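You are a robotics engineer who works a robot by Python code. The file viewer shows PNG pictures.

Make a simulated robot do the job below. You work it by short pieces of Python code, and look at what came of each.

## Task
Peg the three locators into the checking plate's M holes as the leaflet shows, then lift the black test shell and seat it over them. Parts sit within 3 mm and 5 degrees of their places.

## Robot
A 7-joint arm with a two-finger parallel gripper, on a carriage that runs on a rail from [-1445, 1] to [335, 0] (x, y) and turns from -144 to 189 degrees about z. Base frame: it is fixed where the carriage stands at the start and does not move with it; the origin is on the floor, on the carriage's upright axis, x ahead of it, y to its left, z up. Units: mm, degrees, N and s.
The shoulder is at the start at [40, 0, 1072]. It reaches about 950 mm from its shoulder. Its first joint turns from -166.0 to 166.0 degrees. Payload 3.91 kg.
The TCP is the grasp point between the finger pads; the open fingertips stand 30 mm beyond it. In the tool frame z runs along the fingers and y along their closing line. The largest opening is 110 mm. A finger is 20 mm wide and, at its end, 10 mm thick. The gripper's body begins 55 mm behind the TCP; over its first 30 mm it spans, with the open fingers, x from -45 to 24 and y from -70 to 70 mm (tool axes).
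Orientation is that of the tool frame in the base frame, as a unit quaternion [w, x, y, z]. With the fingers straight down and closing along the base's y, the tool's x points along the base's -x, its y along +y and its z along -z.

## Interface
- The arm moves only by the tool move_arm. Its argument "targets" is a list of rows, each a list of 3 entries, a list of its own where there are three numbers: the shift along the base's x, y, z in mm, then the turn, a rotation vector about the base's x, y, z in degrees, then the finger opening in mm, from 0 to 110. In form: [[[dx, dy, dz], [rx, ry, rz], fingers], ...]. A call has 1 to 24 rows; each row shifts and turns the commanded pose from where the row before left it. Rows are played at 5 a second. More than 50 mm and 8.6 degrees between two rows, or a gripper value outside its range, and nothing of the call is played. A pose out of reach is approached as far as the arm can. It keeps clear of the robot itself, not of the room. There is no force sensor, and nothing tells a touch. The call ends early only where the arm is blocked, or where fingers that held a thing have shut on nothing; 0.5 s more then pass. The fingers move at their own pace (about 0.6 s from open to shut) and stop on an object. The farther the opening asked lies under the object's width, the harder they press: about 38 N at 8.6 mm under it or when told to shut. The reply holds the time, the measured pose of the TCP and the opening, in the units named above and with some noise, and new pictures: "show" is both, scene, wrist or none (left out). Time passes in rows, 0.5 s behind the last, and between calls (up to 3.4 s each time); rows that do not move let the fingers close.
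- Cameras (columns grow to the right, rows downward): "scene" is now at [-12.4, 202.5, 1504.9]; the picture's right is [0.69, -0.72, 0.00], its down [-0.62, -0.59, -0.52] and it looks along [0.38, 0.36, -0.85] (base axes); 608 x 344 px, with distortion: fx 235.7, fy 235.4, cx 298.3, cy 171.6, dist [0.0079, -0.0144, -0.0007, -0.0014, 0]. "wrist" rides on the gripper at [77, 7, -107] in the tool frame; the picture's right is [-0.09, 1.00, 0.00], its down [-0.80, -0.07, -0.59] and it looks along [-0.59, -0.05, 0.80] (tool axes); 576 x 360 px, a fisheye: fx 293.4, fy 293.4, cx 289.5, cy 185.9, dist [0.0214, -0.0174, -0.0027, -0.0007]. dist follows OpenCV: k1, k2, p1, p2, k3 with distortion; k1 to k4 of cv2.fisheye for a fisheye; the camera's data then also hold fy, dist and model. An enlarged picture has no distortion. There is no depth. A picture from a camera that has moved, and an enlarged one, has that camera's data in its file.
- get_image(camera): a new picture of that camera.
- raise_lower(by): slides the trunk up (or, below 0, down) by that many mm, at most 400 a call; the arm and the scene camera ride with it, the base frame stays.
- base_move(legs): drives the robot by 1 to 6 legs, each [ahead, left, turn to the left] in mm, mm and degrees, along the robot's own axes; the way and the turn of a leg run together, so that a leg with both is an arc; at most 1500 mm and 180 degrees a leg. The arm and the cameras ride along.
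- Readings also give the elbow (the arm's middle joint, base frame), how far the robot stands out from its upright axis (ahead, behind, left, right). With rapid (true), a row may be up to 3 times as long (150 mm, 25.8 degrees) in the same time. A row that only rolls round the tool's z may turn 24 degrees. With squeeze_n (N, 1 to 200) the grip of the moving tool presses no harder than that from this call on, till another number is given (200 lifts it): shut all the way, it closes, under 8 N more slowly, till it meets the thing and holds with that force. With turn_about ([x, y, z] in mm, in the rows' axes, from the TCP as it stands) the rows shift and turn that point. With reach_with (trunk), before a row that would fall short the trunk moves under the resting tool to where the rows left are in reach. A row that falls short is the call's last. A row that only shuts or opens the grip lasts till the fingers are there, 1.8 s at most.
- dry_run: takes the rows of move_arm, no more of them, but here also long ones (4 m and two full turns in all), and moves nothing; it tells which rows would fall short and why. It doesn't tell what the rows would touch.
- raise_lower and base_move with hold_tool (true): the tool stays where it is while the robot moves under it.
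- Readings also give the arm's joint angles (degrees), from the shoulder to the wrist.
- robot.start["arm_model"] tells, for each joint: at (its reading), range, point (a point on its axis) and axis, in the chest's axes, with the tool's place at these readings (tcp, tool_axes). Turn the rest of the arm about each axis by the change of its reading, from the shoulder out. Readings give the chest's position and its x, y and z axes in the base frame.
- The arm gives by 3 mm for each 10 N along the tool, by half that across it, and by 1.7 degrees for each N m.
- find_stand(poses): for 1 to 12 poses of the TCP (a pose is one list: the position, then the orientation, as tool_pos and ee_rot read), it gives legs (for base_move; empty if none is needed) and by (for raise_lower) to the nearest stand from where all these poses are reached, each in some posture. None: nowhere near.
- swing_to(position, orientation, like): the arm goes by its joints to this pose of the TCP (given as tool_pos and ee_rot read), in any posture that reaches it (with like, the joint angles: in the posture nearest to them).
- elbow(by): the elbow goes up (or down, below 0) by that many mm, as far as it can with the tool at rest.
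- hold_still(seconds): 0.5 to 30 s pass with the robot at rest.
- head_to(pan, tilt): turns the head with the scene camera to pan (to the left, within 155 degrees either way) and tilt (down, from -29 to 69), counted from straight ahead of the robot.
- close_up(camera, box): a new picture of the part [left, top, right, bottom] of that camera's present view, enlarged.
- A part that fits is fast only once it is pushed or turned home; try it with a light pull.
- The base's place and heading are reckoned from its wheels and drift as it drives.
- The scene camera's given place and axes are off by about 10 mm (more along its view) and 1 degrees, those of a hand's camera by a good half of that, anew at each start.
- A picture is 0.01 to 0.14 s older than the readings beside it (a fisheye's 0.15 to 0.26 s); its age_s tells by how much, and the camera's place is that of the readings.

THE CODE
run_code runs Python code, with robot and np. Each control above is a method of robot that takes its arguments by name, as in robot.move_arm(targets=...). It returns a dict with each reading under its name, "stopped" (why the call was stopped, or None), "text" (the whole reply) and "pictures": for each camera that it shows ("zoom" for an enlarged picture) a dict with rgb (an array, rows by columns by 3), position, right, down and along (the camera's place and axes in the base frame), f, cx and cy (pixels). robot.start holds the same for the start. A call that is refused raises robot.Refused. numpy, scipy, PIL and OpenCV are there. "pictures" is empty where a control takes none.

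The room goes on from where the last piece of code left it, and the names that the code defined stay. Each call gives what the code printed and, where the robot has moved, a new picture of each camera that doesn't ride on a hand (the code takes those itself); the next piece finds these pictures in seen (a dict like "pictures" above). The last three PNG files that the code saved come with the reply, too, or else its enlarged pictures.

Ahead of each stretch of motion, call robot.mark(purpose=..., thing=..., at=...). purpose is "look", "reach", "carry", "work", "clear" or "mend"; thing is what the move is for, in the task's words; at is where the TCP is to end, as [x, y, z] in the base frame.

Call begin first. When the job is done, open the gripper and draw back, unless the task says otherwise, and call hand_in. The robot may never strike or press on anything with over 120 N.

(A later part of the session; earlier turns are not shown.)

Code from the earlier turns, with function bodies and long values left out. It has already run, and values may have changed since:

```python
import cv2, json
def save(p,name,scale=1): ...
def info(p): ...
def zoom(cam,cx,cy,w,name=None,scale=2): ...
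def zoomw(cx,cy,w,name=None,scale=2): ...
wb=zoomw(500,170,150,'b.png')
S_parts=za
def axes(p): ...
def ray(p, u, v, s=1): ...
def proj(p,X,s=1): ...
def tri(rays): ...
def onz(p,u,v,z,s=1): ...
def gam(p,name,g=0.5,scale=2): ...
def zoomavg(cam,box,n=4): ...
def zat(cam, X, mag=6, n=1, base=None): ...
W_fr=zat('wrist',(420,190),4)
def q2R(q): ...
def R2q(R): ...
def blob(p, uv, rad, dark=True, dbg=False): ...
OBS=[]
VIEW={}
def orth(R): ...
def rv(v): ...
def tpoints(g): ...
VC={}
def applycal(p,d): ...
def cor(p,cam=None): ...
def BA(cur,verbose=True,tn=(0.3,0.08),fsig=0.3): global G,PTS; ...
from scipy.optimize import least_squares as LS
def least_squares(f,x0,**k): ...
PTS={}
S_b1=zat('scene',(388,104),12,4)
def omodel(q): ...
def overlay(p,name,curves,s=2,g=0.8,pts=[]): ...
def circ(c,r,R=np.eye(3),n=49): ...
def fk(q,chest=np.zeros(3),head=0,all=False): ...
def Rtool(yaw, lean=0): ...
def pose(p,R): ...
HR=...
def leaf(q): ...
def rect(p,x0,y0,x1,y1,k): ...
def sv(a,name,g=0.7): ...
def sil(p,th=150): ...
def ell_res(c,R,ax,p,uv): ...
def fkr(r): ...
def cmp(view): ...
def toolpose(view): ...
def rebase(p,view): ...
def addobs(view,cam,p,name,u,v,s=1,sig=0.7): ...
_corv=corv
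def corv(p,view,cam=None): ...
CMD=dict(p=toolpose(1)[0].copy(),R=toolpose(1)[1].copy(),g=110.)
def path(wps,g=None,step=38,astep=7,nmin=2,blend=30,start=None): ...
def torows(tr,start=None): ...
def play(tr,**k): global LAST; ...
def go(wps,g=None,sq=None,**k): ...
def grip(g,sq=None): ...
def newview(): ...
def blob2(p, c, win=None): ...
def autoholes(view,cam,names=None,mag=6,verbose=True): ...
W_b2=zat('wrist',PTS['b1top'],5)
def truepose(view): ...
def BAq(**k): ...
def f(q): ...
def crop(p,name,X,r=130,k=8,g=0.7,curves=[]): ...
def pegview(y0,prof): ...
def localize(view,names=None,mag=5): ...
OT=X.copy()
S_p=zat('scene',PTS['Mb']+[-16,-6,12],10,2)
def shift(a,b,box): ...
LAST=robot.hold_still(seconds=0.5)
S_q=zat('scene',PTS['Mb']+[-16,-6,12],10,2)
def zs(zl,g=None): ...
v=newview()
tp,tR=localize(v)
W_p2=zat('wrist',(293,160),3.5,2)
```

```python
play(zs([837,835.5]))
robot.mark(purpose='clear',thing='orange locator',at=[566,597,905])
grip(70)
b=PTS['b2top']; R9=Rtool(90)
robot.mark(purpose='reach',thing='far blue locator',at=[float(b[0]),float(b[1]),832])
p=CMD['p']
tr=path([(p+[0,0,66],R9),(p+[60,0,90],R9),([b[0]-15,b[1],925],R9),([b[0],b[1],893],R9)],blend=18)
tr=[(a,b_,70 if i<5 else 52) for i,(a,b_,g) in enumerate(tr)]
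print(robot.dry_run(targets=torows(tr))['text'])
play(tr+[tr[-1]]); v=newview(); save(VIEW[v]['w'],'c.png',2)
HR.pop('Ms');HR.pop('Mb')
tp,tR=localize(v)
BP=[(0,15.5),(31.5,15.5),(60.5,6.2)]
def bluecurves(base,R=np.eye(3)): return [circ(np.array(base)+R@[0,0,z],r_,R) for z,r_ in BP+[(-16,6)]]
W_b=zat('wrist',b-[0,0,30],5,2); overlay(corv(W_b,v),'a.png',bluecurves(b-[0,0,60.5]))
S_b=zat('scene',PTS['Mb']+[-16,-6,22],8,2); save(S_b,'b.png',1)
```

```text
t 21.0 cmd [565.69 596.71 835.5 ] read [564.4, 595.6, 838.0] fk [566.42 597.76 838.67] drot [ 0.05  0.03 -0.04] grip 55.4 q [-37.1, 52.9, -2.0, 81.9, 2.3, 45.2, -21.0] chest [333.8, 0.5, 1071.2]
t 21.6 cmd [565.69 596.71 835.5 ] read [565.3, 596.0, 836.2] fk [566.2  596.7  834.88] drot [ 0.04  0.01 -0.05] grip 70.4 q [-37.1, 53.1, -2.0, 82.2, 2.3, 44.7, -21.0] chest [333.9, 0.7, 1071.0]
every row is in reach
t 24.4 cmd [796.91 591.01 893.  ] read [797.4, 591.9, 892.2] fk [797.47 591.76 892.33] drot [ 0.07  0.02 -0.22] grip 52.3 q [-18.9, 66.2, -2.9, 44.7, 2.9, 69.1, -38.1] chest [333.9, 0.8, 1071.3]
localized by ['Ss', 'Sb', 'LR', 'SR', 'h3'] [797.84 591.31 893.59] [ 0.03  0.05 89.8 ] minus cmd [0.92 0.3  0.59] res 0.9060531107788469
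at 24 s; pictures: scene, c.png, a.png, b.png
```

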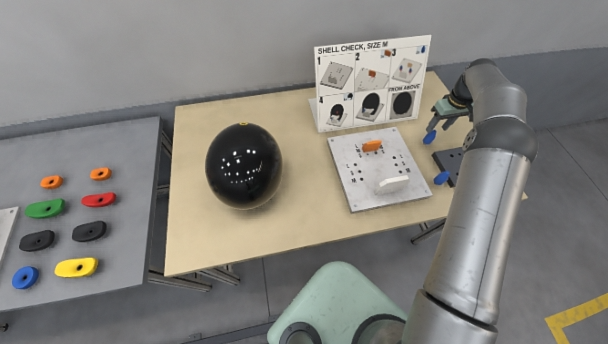

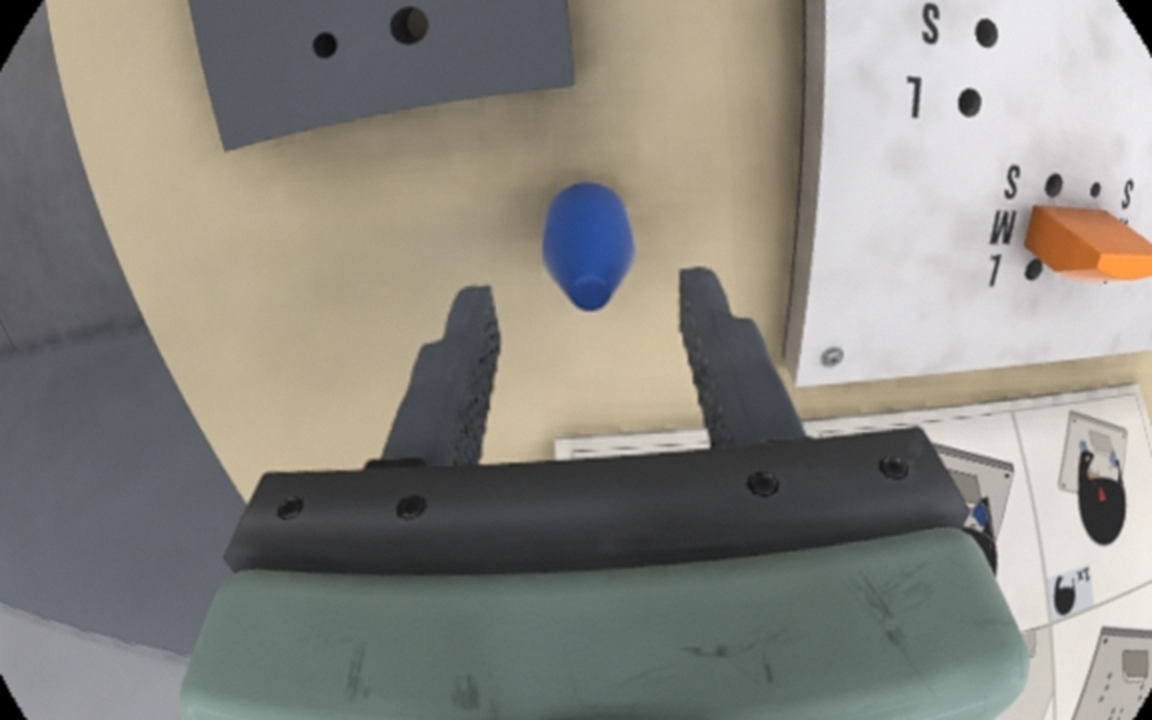

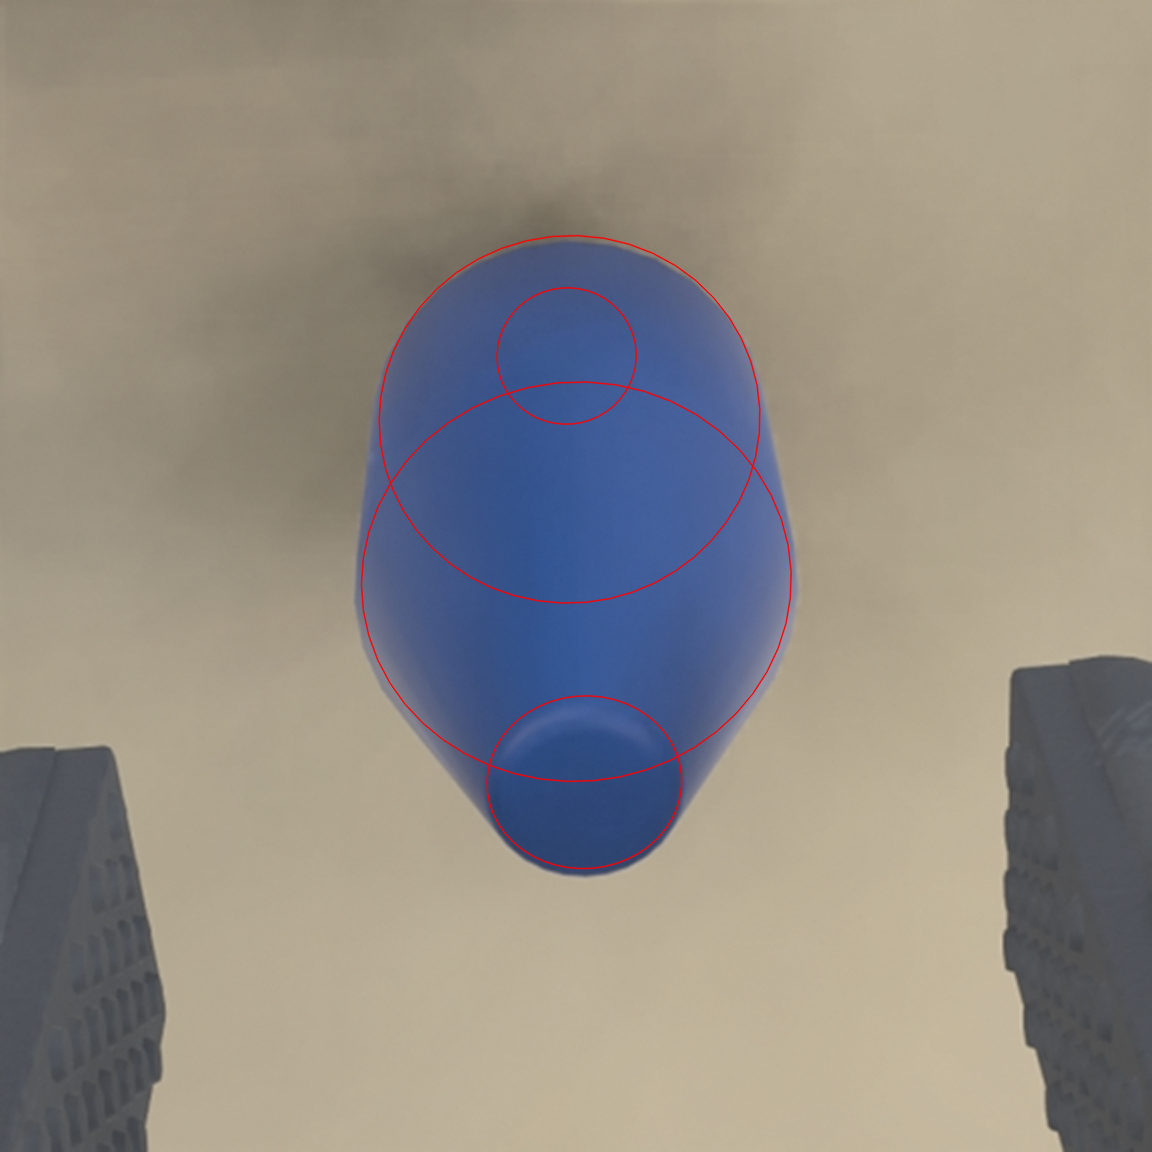

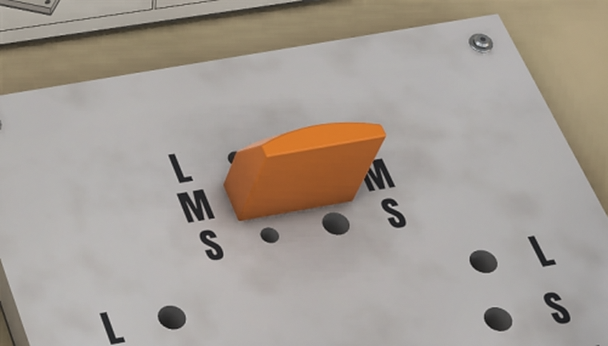

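```python
def bluesil(p,X):
    a=np.asarray(p['rgb'],np.float32); k=4
    bl=cv2.resize(cv2.GaussianBlur(a[...,2]-a[...,0],(0,0),0.6),None,fx=k,fy=k,interpolation=cv2.INTER_CUBIC)
    rd=cv2.resize(cv2.GaussianBlur(a[...,0],(0,0),0.6),None,fx=k,fy=k,interpolation=cv2.INTER_CUBIC)
    m=((bl>22)&(bl>0.45*rd)).astype(np.uint8); n,lab=cv2.connectedComponents(m); u,vv=proj(p,X,k)[0]; m=(lab==lab[int(vv),int(u)]).astype(np.uint8)
    c=max(cv2.findContours(m,cv2.RETR_EXTERNAL,cv2.CHAIN_APPROX_NONE)[0],key=len)[:,0].astype(float)
    from scipy.ndimage import gaussian_filter1d,map_coordinates
    cs=gaussian_filter1d(c,10,axis=0,mode='wrap'); tg=np.roll(cs,-3,0)-np.roll(cs,3,0); nr=np.c_[tg[:,1],-tg[:,0]]; nr/=np.linalg.norm(nr,axis=1)[:,None]+1e-9
    idx=np.linspace(0,len(c)-1,120).astype(int); cs=cs[idx]; nr=nr[idx]; t=np.arange(-12,12.1,1)
    q=cs[:,None]+t[None,:,None]*nr[:,None]; pr=map_coordinates(rd,[q[...,1],q[...,0]],order=1,mode='nearest'); g=np.gradient(pr,axis=1)**4
    off=(g*t).sum(1)/(g.sum(1)+1e-9); ok=np.abs(pr[:,-1]-pr[:,0])>12
    return ((cs+off[:,None]*nr+.5)/k-.5)[ok]
def hulldist(uv,pts):
    from scipy.spatial import ConvexHull
    e=ConvexHull(uv).equations; return (pts@e[:,:2].T+e[:,2]).max(1)
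def blueres(p,pts,base,R,prof):
    X=np.vstack([circ(base+R@[0,0,z],r_,R) for z,r_ in prof]); sc=((base-p['position'])@p['along'])/p['f']
    return hulldist(proj(p,X),pts)/ (0.3+0.06/sc)
def locscene(view,names=None):
    n0=len(OBS); autoholes(view,'scene',names,verbose=False); os=OBS[n0:]; w=VC.get(view,np.zeros(12))[:6]
    def f(q):
        VC[view]=np.r_[w,q]
        return np.r_[np.concatenate([(proj(_corv(o[2],view,'scene'),PTS[o[3]])[0]-o[4])/.3 for o in os]),q/[1,1,1,.05,.05,.05]]
    s=LS(f,np.zeros(6)); f(s.x); print('scene localized by',len(os),s.x,np.abs(s.fun).max())
locscene(v)
S_b=zat('scene',b-[0,0,30],10,3)
vs=[corv(W_b,v),corv(S_b,v),corv(S_parts,0,'scene'),corv(wb,0,'wrist')]; sl=[bluesil(p,b-[0,0,35]) for p in vs]
def f(q): return np.concatenate([blueres(p,s_,q[:3],np.eye(3),[(0,q[3]),(q[4],q[3]),(q[5],q[6])]) for p,s_ in zip(vs,sl)])
s=LS(f,[b[0],b[1],795,15.8,32,60,6.2],loss='soft_l1'); print(s.x,np.percentile(np.abs(s.fun),[50,90])); q=s.x; BP=[(0,q[3]),(q[4],q[3]),(q[5],q[6])]; B2=q[:3].copy()
overlay(vs[1],'a.png',bluecurves(B2),s=1)
```

```text
scene localized by 10 [-0.13 -0.28  0.27  0.   -0.   -0.01] 0.8980232229761972
[797.07 591.13 796.62  15.79  27.14  59.01   6.43] [0.7  3.69]
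at 24 s; pictures: a.png
```

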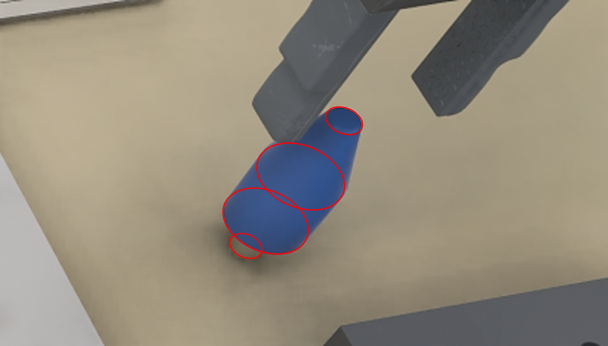

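```python
off=CMD['p']-tp
go([(np.array([B2[0],B2[1],830.7])+off,R9)],g=44,step=25)
grip(21)
v=newview(); tp,tR=localize(v); locscene(v)
W_b=zat('wrist',(293,160),4,2); overlay(corv(W_b,v),'a.png',bluecurves(B2),s=1)
S_b=zat('scene',b-[0,0,30],10,3); overlay(corv(S_b,v),'b.png',bluecurves(B2),s=1)
print(tR.T@(B2-tp))
```

```text
t 25.7 cmd [796.15 590.82 830.11] read [795.2, 590.0, 829.3] fk [795.8  591.7  829.53] drot [ 0.07  0.02 -0.19] grip 44.5 q [-18.9, 71.1, -2.6, 45.0, 2.8, 63.9, -38.0] chest [333.9, 0.8, 1071.3]
t 26.2 cmd [796.15 590.82 830.11] read [795.2, 590.0, 829.4] fk [795.47 591.22 828.94] drot [-0.01  0.08 -0.19] grip 31.1 q [-18.9, 71.1, -2.6, 45.1, 2.8, 63.9, -38.0] chest [333.9, 0.8, 1071.3]
localized by ['LR', 'SR', 'h3'] [796.54 590.68 830.32] [ 0.1  -0.04 89.78] minus cmd [ 0.39 -0.14  0.21] res 0.565046942427059
scene localized by 8 [ 0.09 -0.05  0.05  0.    0.   -0.02] 0.6299892753661614
[-0.42 -0.59 33.7 ]
at 26 s; pictures: scene, a.png, b.png
```

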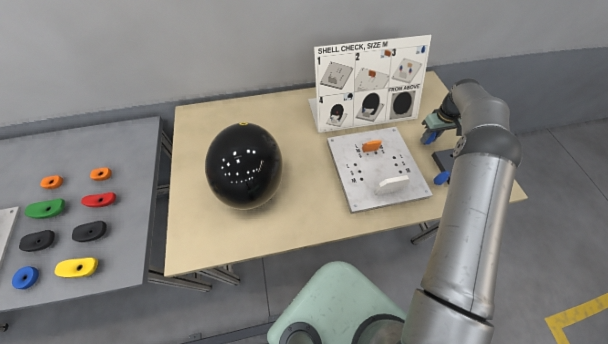

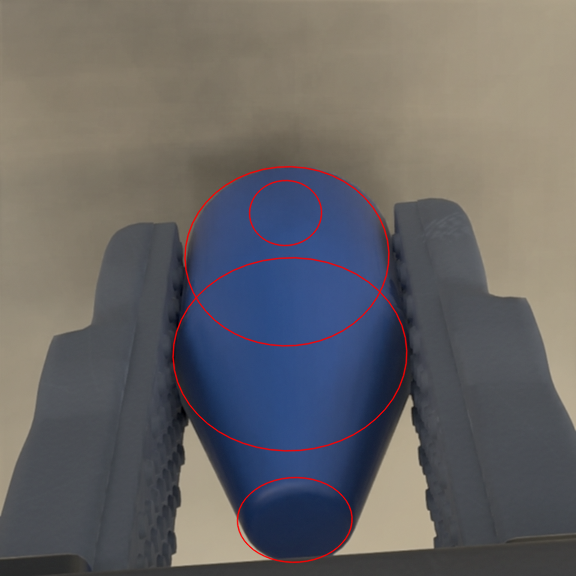

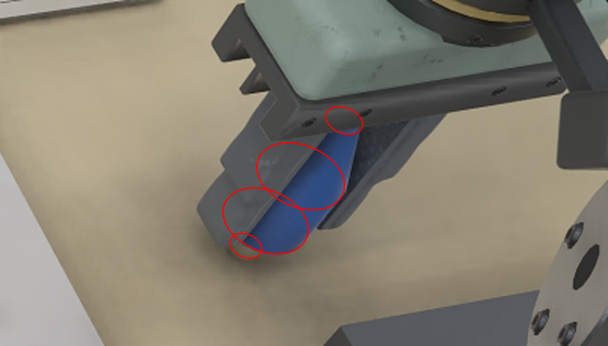

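```python
h=PTS['MR']; p=CMD['p']
robot.mark(purpose='carry',thing='blue locator to the right M hole',at=[float(h[0]),float(h[1]),838])
hx,hy=h[0]-0.5,h[1]-0.6
tr=path([(p+[0,0,55],R9),(p+[-45,-30,75],R9),([hx,hy,895],R9),([hx,hy,856.5],R9)],blend=20,step=34)
play(tr+[tr[-1]]); v=newview(); save(VIEW[v]['w'],'c.png',2)
tp,tR=localize(v); locscene(v)
BT=np.array([-0.3,0,33.7]); 
W_b=zat('wrist',(293,160),4,3); overlay(corv(W_b,v),'a.png',bluecurves(tp+tR@BT)+[circ(h,6.1)],s=2)
S_b=zat('scene',h+[0,0,25],14,4); overlay(corv(S_b,v),'b.png',bluecurves(tp+tR@BT),s=2)
print(tp+tR@(BT+[0,0,17.3]),h)
```

```text
t 28.8 cmd [637.26 482.06 856.5 ] read [637.6, 482.5, 856.8] fk [637.1  483.8  856.76] drot [ 0.12  0.05 -0.25] grip 31.1 q [-26.7, 42.6, -2.9, 100.1, 3.4, 37.3, -32.9] chest [333.9, 0.9, 1070.7]
localized by ['ML', 'SL', 'LL', 'h1', 'h2', 'h3'] [638.06 482.47 859.91] [ 0.03 -0.01 89.71] minus cmd [0.8  0.41 3.41] res 1.4833753601804827
scene localized by 10 [ 0.17 -0.12  0.15  0.   -0.   -0.01] 0.6192575850165365
[638.03 482.78 808.91] [637.76 482.66 802.79]
at 29 s; pictures: scene, c.png, a.png, b.png
```

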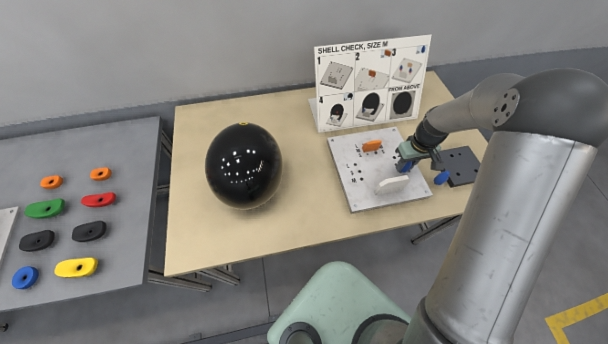

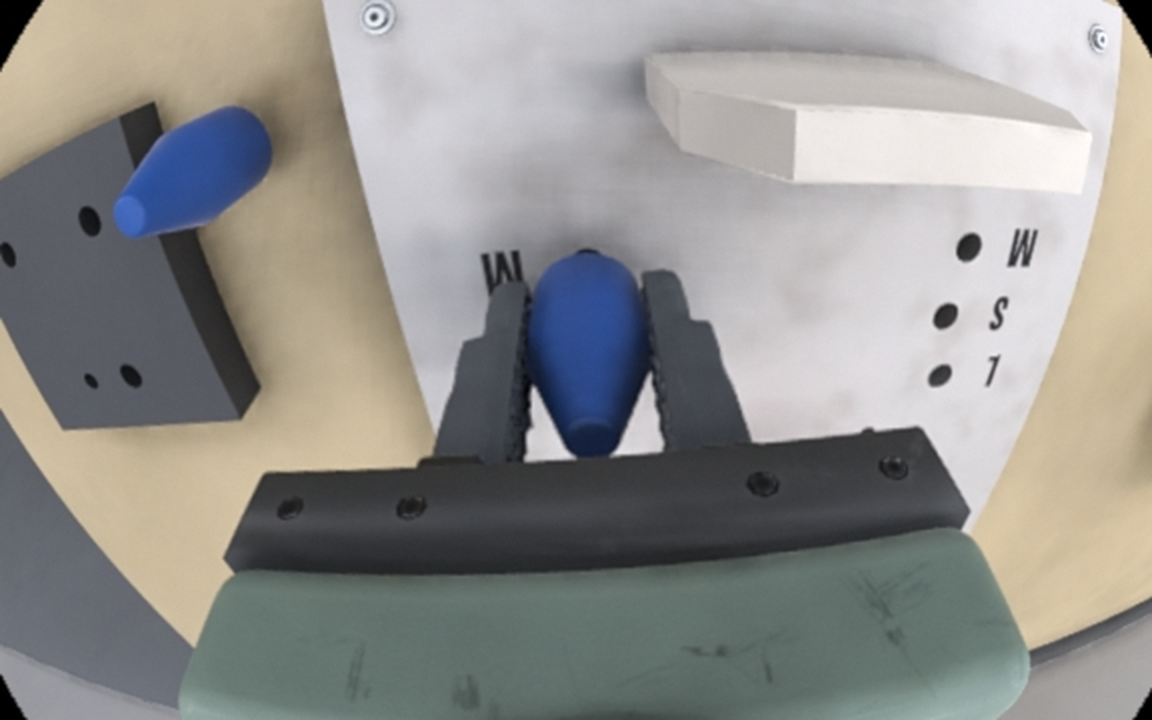

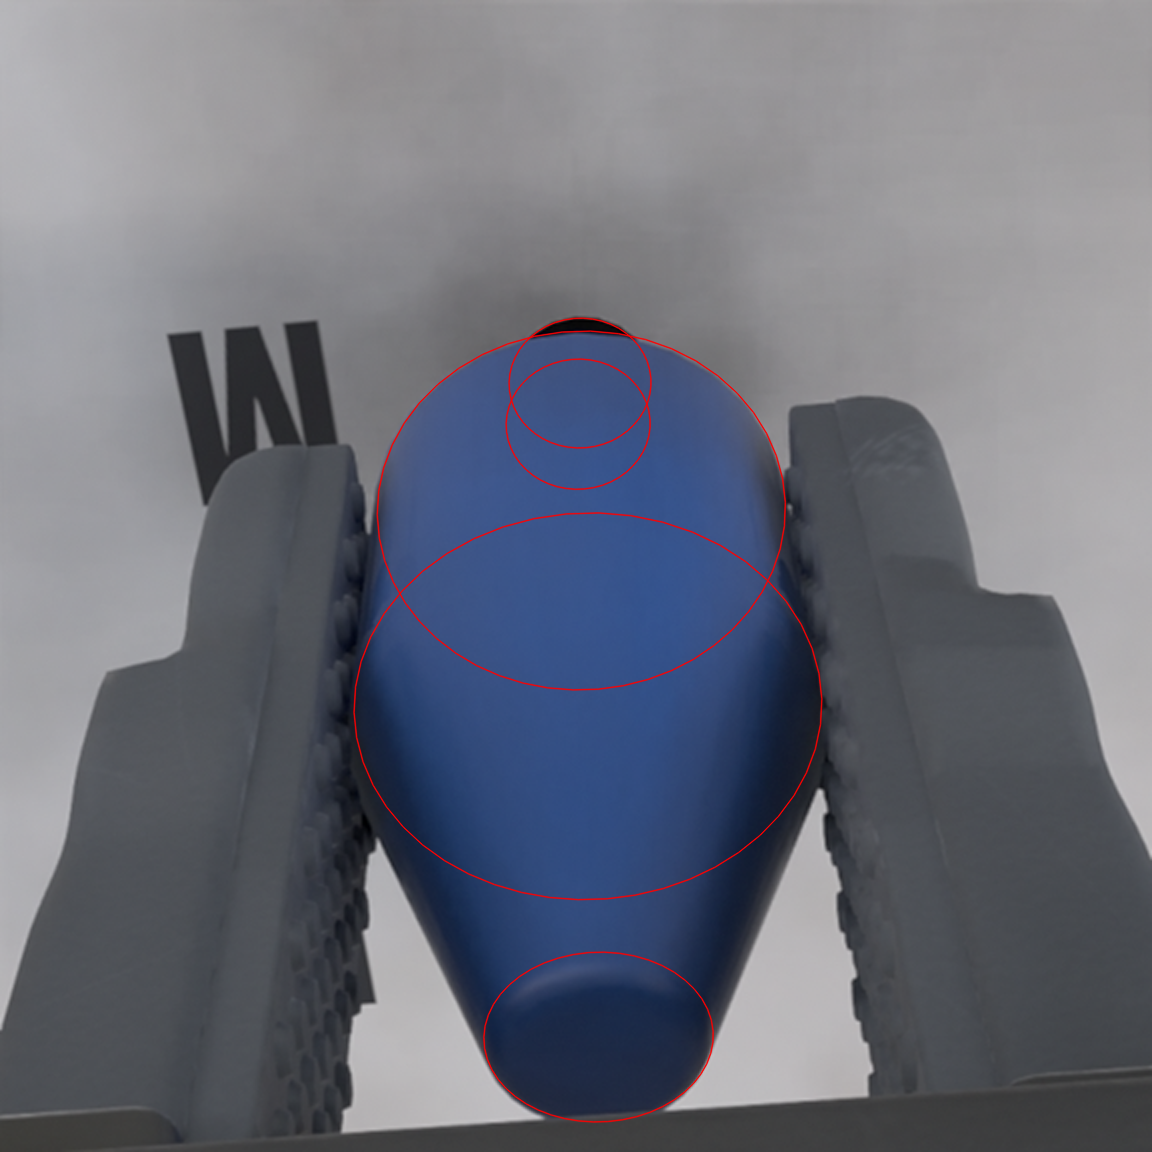

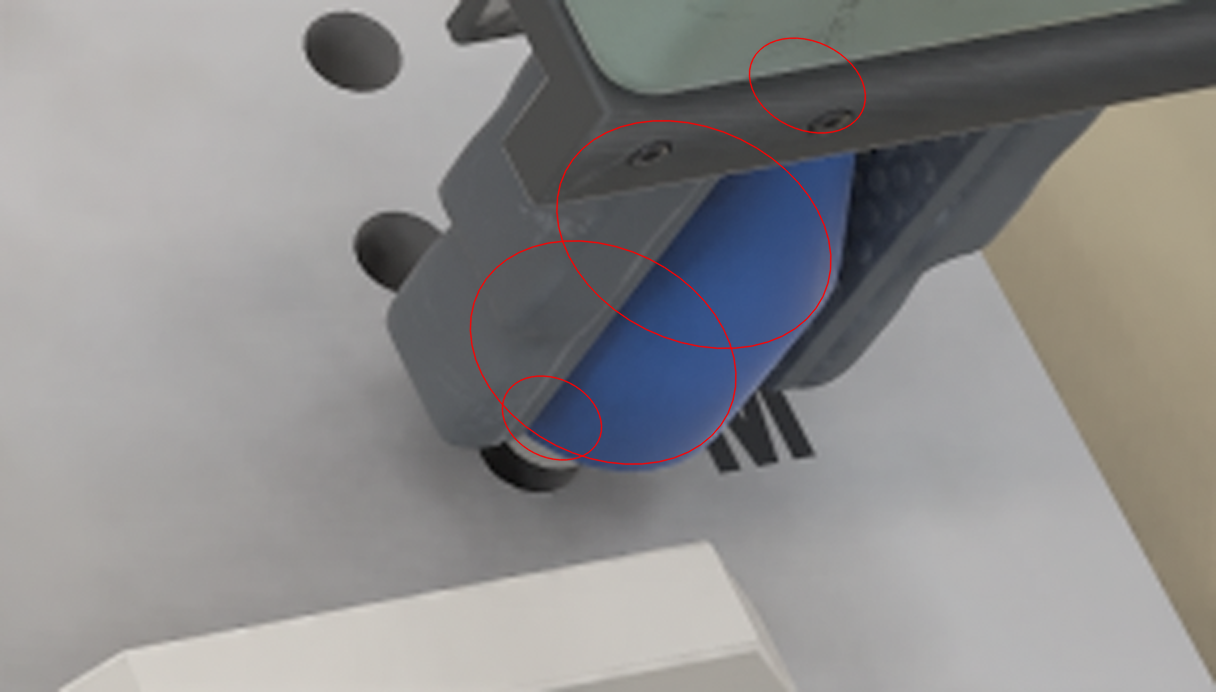

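```python
p=CMD['p']+[-0.25,-0.25,0]
play([(np.array([p[0],p[1],z]),R9,21) for z in (854,852,850)])
v=newview(); tp,tR=localize(v)
```

```text
t 29.7 cmd [637.01 481.81 850.  ] read [636.4, 482.1, 850.5] fk [637.58 482.2  850.32] drot [ 0.09 -0.01 -0.36] grip 31.1 q [-26.6, 43.2, -2.9, 100.3, 3.4, 36.5, -32.9] chest [333.9, 0.8, 1070.7]
localized by ['ML', 'SL', 'LL', 'h1', 'h2', 'h3'] [637.52 482.01 852.32] [ 0.05  0.01 89.69] minus cmd [0.51 0.2  2.32] res 0.7882791905499736
at 30 s; pictures: scene, 457_zoom.png, 458_zoom.png, 459_zoom.png
```

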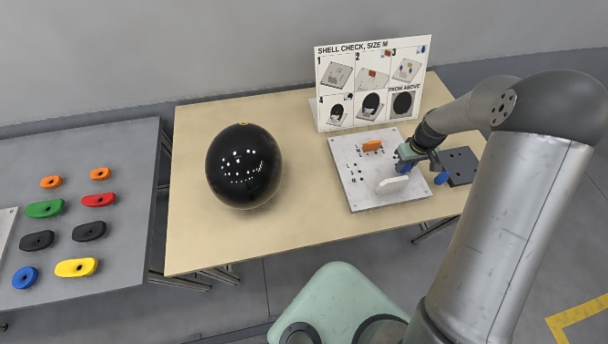

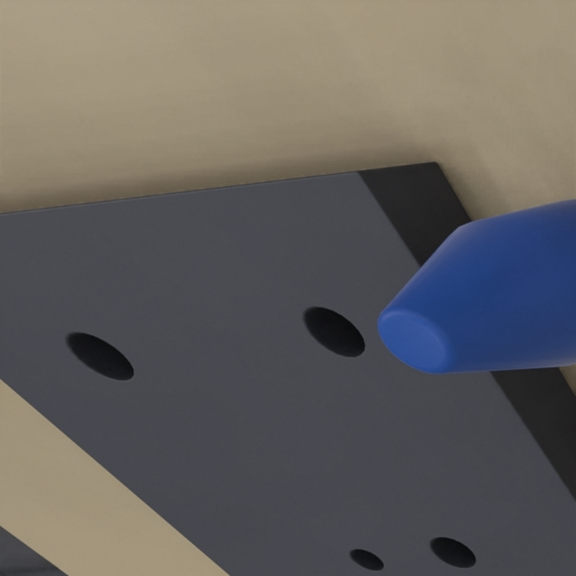

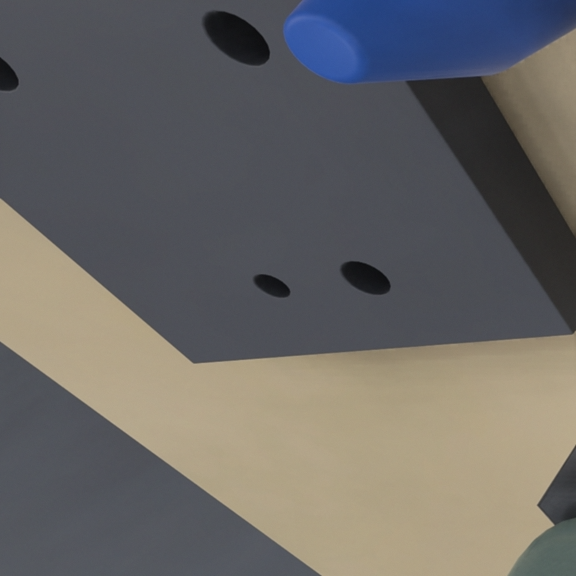

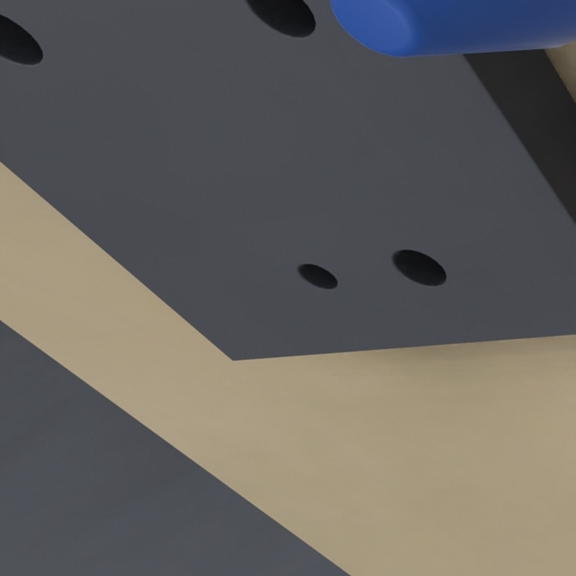

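```python
robot.mark(purpose='work',thing='blue locator in the right M hole',at=[float(h[0]),float(h[1]),838])
play(zs([845,839,834,830,828]))
v=newview(); tp,tR=localize(v); locscene(v)
W_b=zat('wrist',(293,160),4,2); overlay(corv(W_b,v),'a.png',bluecurves(h+[0,0,1.3]),s=1)
S_b=zat('scene',h+[0,0,25],12,2); overlay(corv(S_b,v),'b.png',bluecurves(h+[0,0,1.3]),s=1)
W_b1=zat('wrist',PTS['b1top']-[0,0,30],5,2); vb1=v
```

```text
t 30.8 cmd [637.01 481.81 828.  ] read [636.1, 481.1, 836.9] fk [636.11 483.08 834.8 ] drot [ 0.    0.05 -0.31] grip 31.1 q [-26.5, 45.1, -2.7, 99.9, 3.4, 35.1, -32.9] chest [332.5, 0.8, 1071.2]
localized by ['ML', 'SL', 'LL', 'h2', 'h3'] [637.76 482.14 836.25] [ 0.06 -0.01 89.74] minus cmd [0.75 0.33 8.25] res 0.7121334658051505
scene localized by 8 [ 0.36  0.01 -0.05  0.    0.01 -0.01] 0.8908855148170385
at 31 s; pictures: scene, a.png, b.png
```

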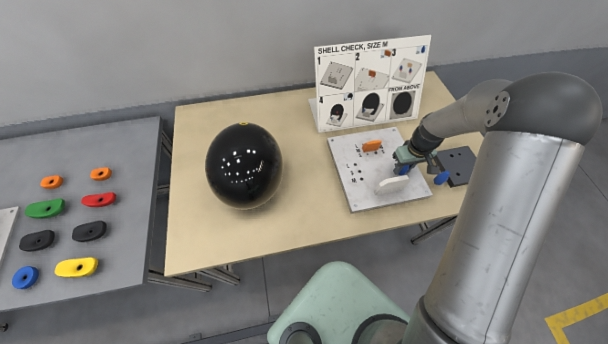

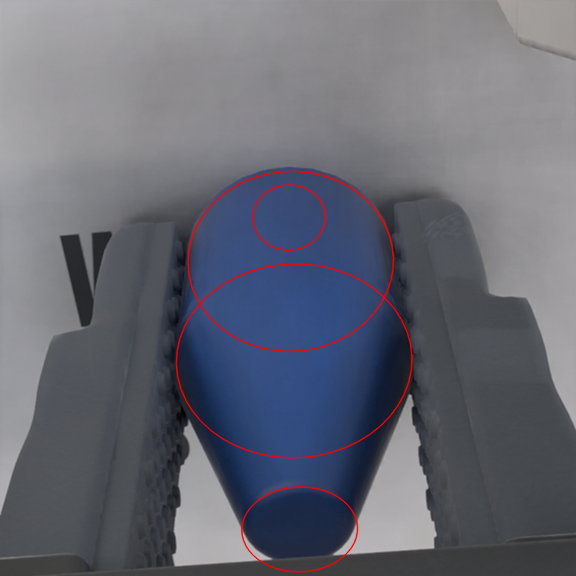

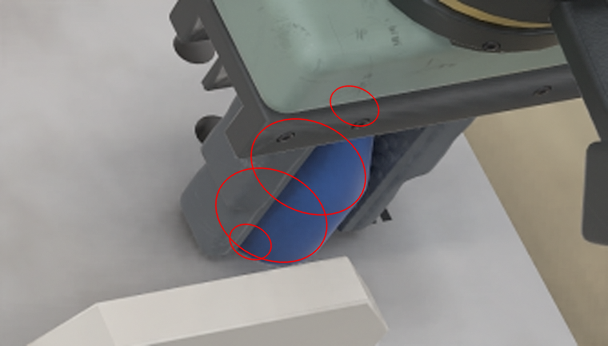

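```python
play(zs([833,837.2,837.2,837.2,837.2]))
v=newview(); tp,tR=localize(v)
b=PTS['b1top']
vs=[corv(W_b1,vb1),corv(S_b1,0),corv(W_b2,2),corv(W_fr,0)]; sl=[bluesil(p,b-[0,0,35]) for p in vs]
s=LS(lambda q:np.concatenate([blueres(p,s_,q[:3],np.eye(3),BP) for p,s_ in zip(vs,sl)]),[b[0],b[1],796],loss='soft_l1'); print(s.x,np.percentile(np.abs(s.fun),[50,90])); B1=s.x.copy()
save(VIEW[v]['w'],'a.png')
```

```text
t 31.9 cmd [637.01 481.81 837.2 ] read [635.9, 482.7, 837.7] fk [635.33 481.53 837.17] drot [ 0.1   0.03 -0.16] grip 31.1 q [-26.5, 44.7, -2.6, 100.1, 3.3, 35.2, -32.9] chest [332.6, -0.8, 1070.7]
localized by ['ML', 'SL', 'LL', 'h2', 'h3'] [637.54 482.17 836.93] [ 0.06 -0.04 89.71] minus cmd [ 0.53  0.36 -0.27] res 0.7518728838977211
[753.99 424.4  796.53] [1.22 4.81]
at 32 s; pictures: scene, a.png
```

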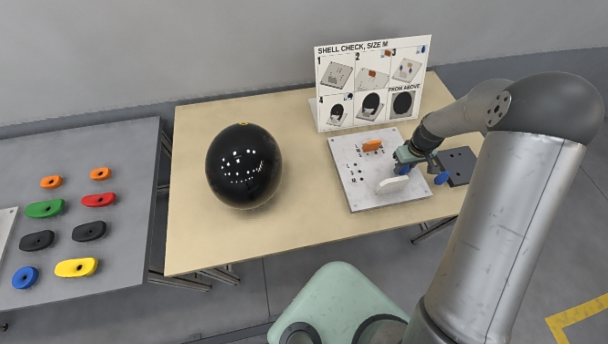

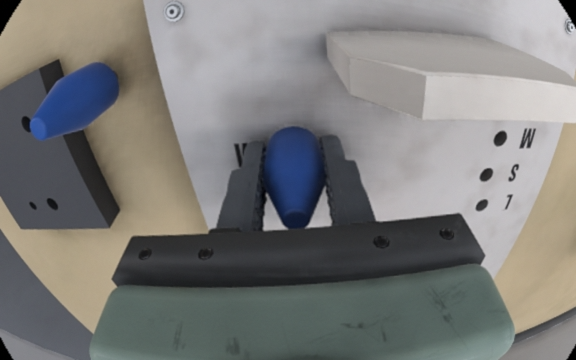

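```python
play(zs([835,833.5]))
robot.mark(purpose='clear',thing='blue locator in the right M hole',at=[637,482,905])
grip(48)
robot.mark(purpose='reach',thing='near blue locator',at=[float(B1[0]),float(B1[1]),831])
p=CMD['p']; bx,by=B1[0]-0.5,B1[1]-0.1
tr=path([(p+[0,0,76],R9),(p+[35,-17,88],R9),([bx-25,by+12,918],R9),([bx,by,905],R9),([bx,by,872],R9)],blend=12,step=32)
play(tr); v=newview()
tp,tR=localize(v)
W_b=zat('wrist',(293,150),4,2); overlay(corv(W_b,v),'a.png',bluecurves(B1),s=1)
HR.pop('MR'); locscene(v)
S_b=zat('scene',h+[0,0,25],10,2); overlay(corv(S_b,v),'b.png',bluecurves(h),s=1)
```

```text
t 32.5 cmd [637.01 481.81 833.5 ] read [637.5, 482.5, 835.0] fk [635.93 480.74 835.51] drot [ 0.09  0.02 -0.26] grip 31.1 q [-26.4, 44.9, -2.6, 100.1, 3.3, 35.0, -32.9] chest [332.4, -1.0, 1070.9]
t 33.1 cmd [637.01 481.81 833.5 ] read [637.9, 482.8, 833.7] fk [635.83 480.32 833.55] drot [-0.    0.06 -0.36] grip 47.7 q [-26.4, 45.1, -2.6, 100.1, 3.3, 34.9, -32.8] chest [332.5, -1.0, 1070.8]
t 35.5 cmd [753.49 424.3  872.  ] read [753.0, 423.6, 872.2] fk [752.89 423.08 871.79] drot [ 0.1   0.06 -0.27] grip 47.9 q [-13.6, 43.7, -3.7, 94.6, 4.0, 41.8, -46.8] chest [332.5, -0.8, 1071.2]
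localized by ['SL', 'LL', 'Ss', 'h1', 'h3', 'h4'] [754.42 424.22 873.98] [ 0.15 -0.09 89.72] minus cmd [ 0.93 -0.09  1.98] res 0.9550883455805586
scene localized by 8 [ 0.16 -0.1   0.1  -0.   -0.01 -0.  ] 0.8536596362277276
at 36 s; pictures: scene, a.png, b.png
```

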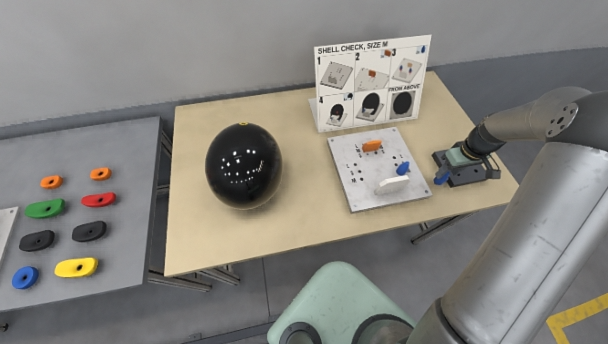

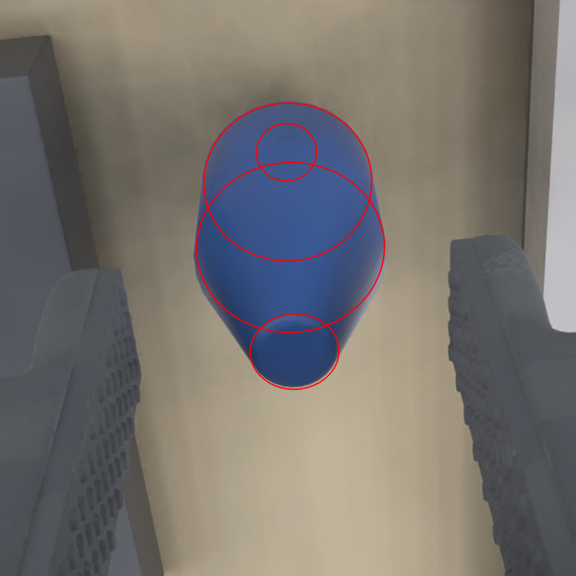

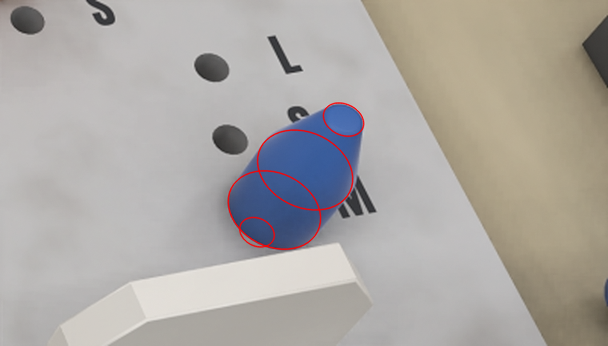

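```python
go([(np.array([CMD['p'][0]-0.2,CMD['p'][1]+0.1,830.8]),R9)],g=43,step=25)
r=grip(21)
if 29.5<r['gripper_width']<33:
    v=newview(); tp,tR=localize(v); print(tR.T@(B1-tp)); BT=tR.T@(B1-tp); BT[1]=0
    h=PTS['ML']; p=CMD['p']
    robot.mark(purpose='carry',thing='blue locator to the left M hole',at=[float(h[0]),float(h[1]),837])
    hx,hy=h[0]-0.5,h[1]-0.5
    tr=path([(p+[0,0,70],R9),(p+[-55,12,118],R9),([hx+45,hy-8,945],R9),([hx,hy,905],R9),([hx,hy,858],R9)],blend=20,step=36)
    play(tr+[tr[-1]]); v=newview(); save(VIEW[v]['w'],'c.png',2)
    tp,tR=localize(v); locscene(v)
    W_b=zat('wrist',(293,160),4,3); overlay(corv(W_b,v),'a.png',bluecurves(tp+tR@BT)+[circ(h,6.1)],s=2)
    S_b=zat('scene',h+[0,0,25],14,4); overlay(corv(S_b,v),'b.png',bluecurves(tp+tR@BT),s=2)
    print(tp+tR@(BT+[0,0,17.3]),h)
```

```text
t 36.6 cmd [753.29 424.4  830.8 ] read [752.9, 423.6, 830.8] fk [752.09 422.69 830.29] drot [ 0.05  0.04 -0.23] grip 43.0 q [-13.3, 48.0, -3.2, 94.5, 4.0, 37.6, -46.8] chest [332.5, -0.9, 1071.2]
t 37.1 cmd [753.29 424.4  830.8 ] read [752.9, 423.6, 830.3] fk [752.19 422.79 830.29] drot [ 0.05  0.04 -0.23] grip 31.1 q [-13.3, 48.0, -3.2, 94.5, 4.0, 37.6, -46.8] chest [332.6, -0.8, 1071.2]
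localized by ['SL', 'LL', 'h1', 'h4'] [754.05 423.83 830.87] [ 0.05 -0.1  89.7 ] minus cmd [ 0.76 -0.57  0.07] res 0.7763699691457752
[-0.51  0.03 34.35]
t 40.4 cmd [494.42 482.33 858.  ] read [494.5, 482.1, 857.4] fk [493.48 482.63 856.51] drot [ 0.04  0.03 -0.24] grip 31.1 q [-40.9, 37.2, -1.8, 112.0, 2.2, 30.8, -17.2] chest [332.8, 0.4, 1071.4]
localized by ['LR', 'SR'] [495.15 482.77 858.13] [ 0.02 -0.17 89.68] minus cmd [0.73 0.44 0.13] res 0.559976981416303
scene localized by 1 [ 0.06 -0.05  0.01 -0.   -0.   -0.  ] 0.06451817198310113
[495.14 483.43 806.49] [494.92 482.83 802.82]
at 40 s; pictures: scene, c.png, a.png, b.png
```

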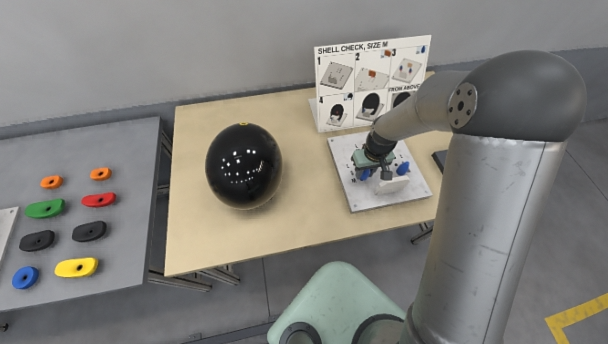

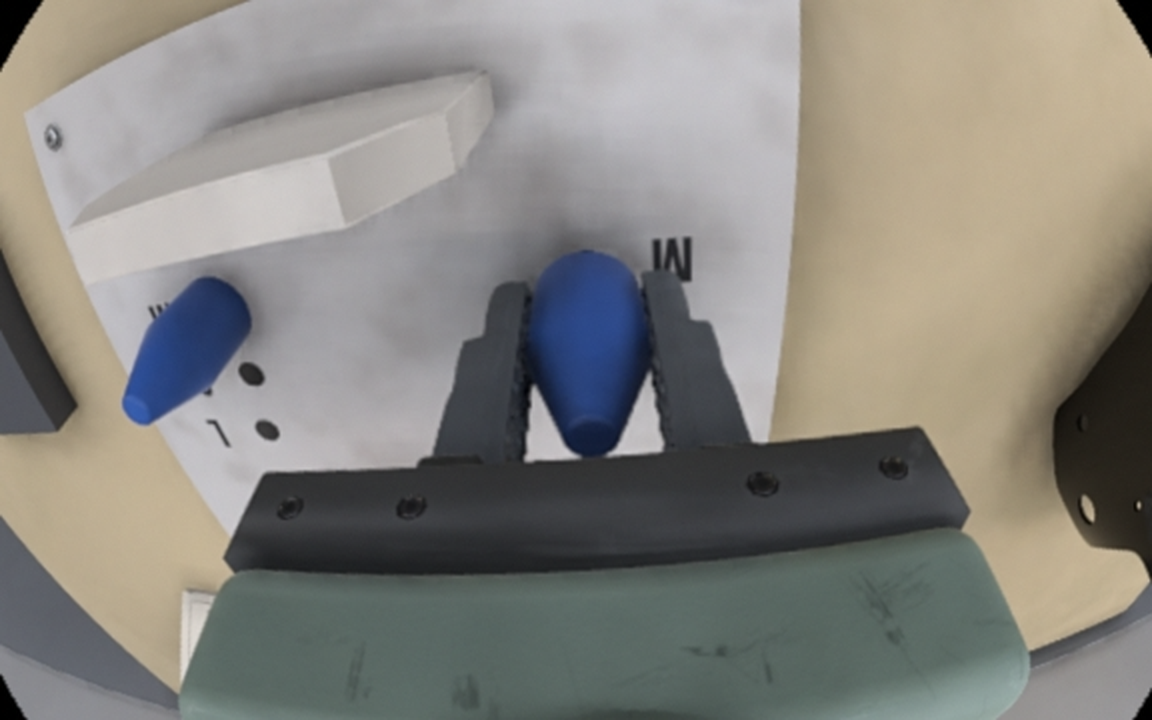

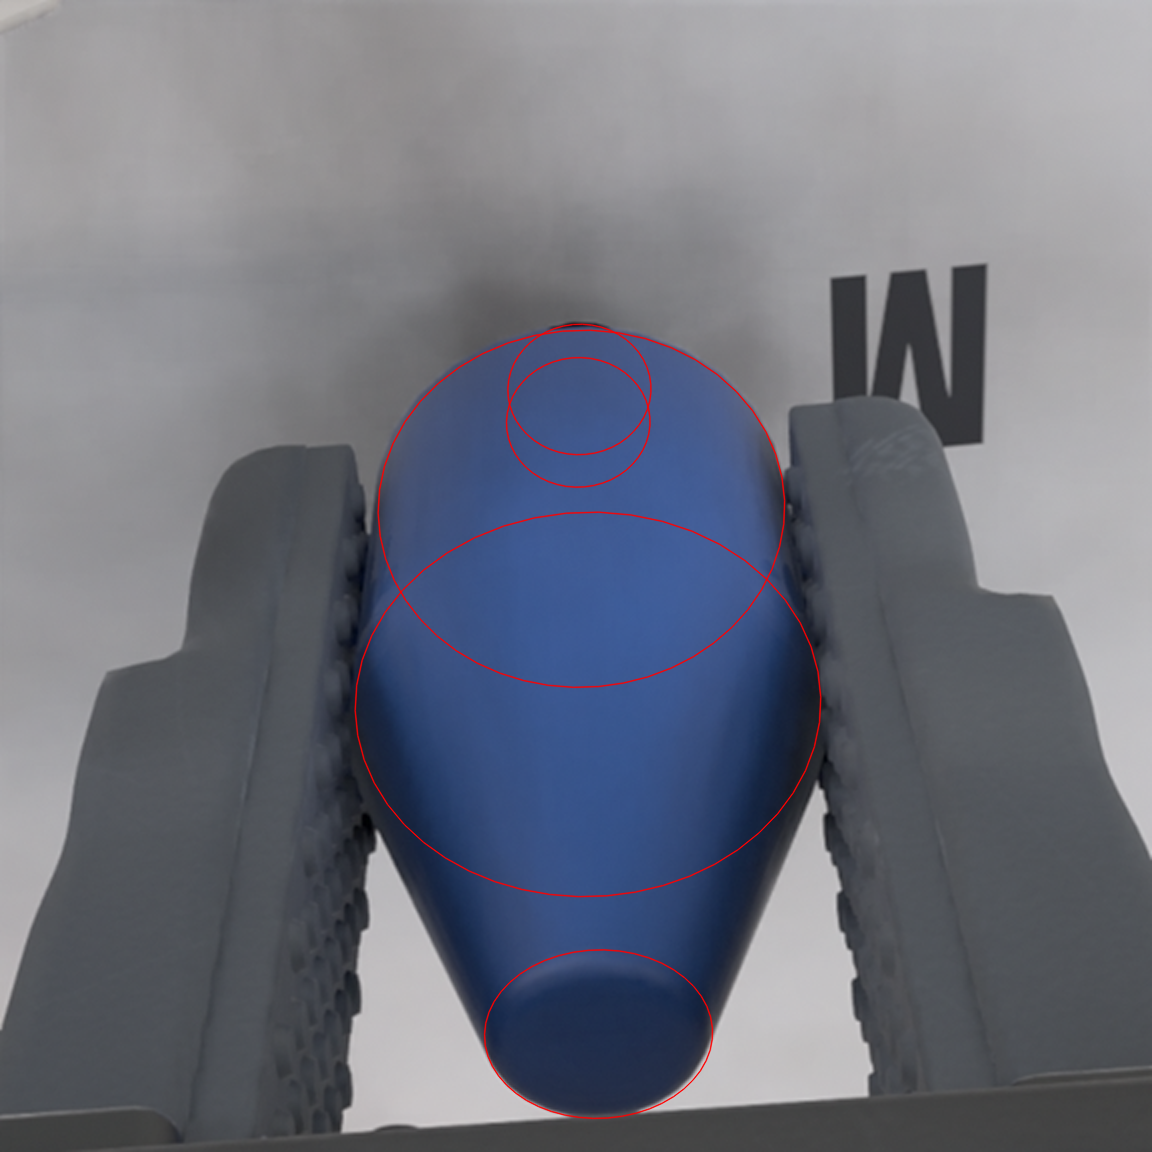

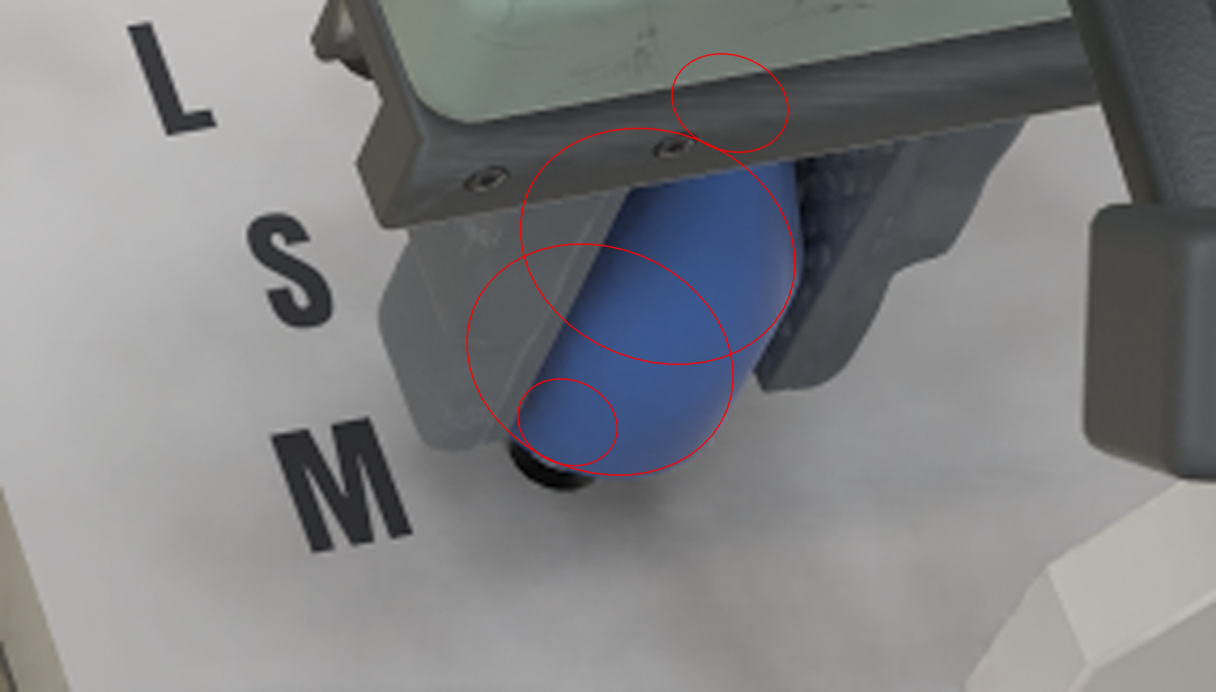

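```python
SHV=[]
z=zat('wrist',(550,245),7,4); SHV.append((v,z)); gam(z,'a.png',0.5); print(info(z))
p=CMD['p']+[-0.2,-0.35,0]
play([(np.array([p[0],p[1],z]),R9,21) for z in (855,852.5,850.5)])
v=newview(); tp,tR=localize(v)
```

```text
{'position': array([487.9, 403.7, 964.4]), 'right': array([-1.  ,  0.09,  0.  ]), 'down': array([0.08, 0.8 , 0.6 ]), 'along': array([ 0.06,  0.59, -0.8 ]), 'f': 857.2, 'cx': -789.5, 'cy': 16.7, 'age_s': 0.223, 'rgb': (576, 576, 3), 'cam': 'wrist'}
t 41.3 cmd [494.22 481.98 850.5 ] read [493.4, 481.7, 849.8] fk [493.68 482.78 850.69] drot [ 0.12 -0.04 -0.24] grip 31.1 q [-40.9, 37.9, -1.8, 112.0, 2.2, 30.0, -17.2] chest [332.8, 0.4, 1071.4]
localized by ['LR', 'SR'] [495.54 482.74 851.51] [-0.03 -0.2  89.67] minus cmd [1.32 0.76 1.01] res 0.7711514963681327
at 41 s; pictures: scene, a.png
```

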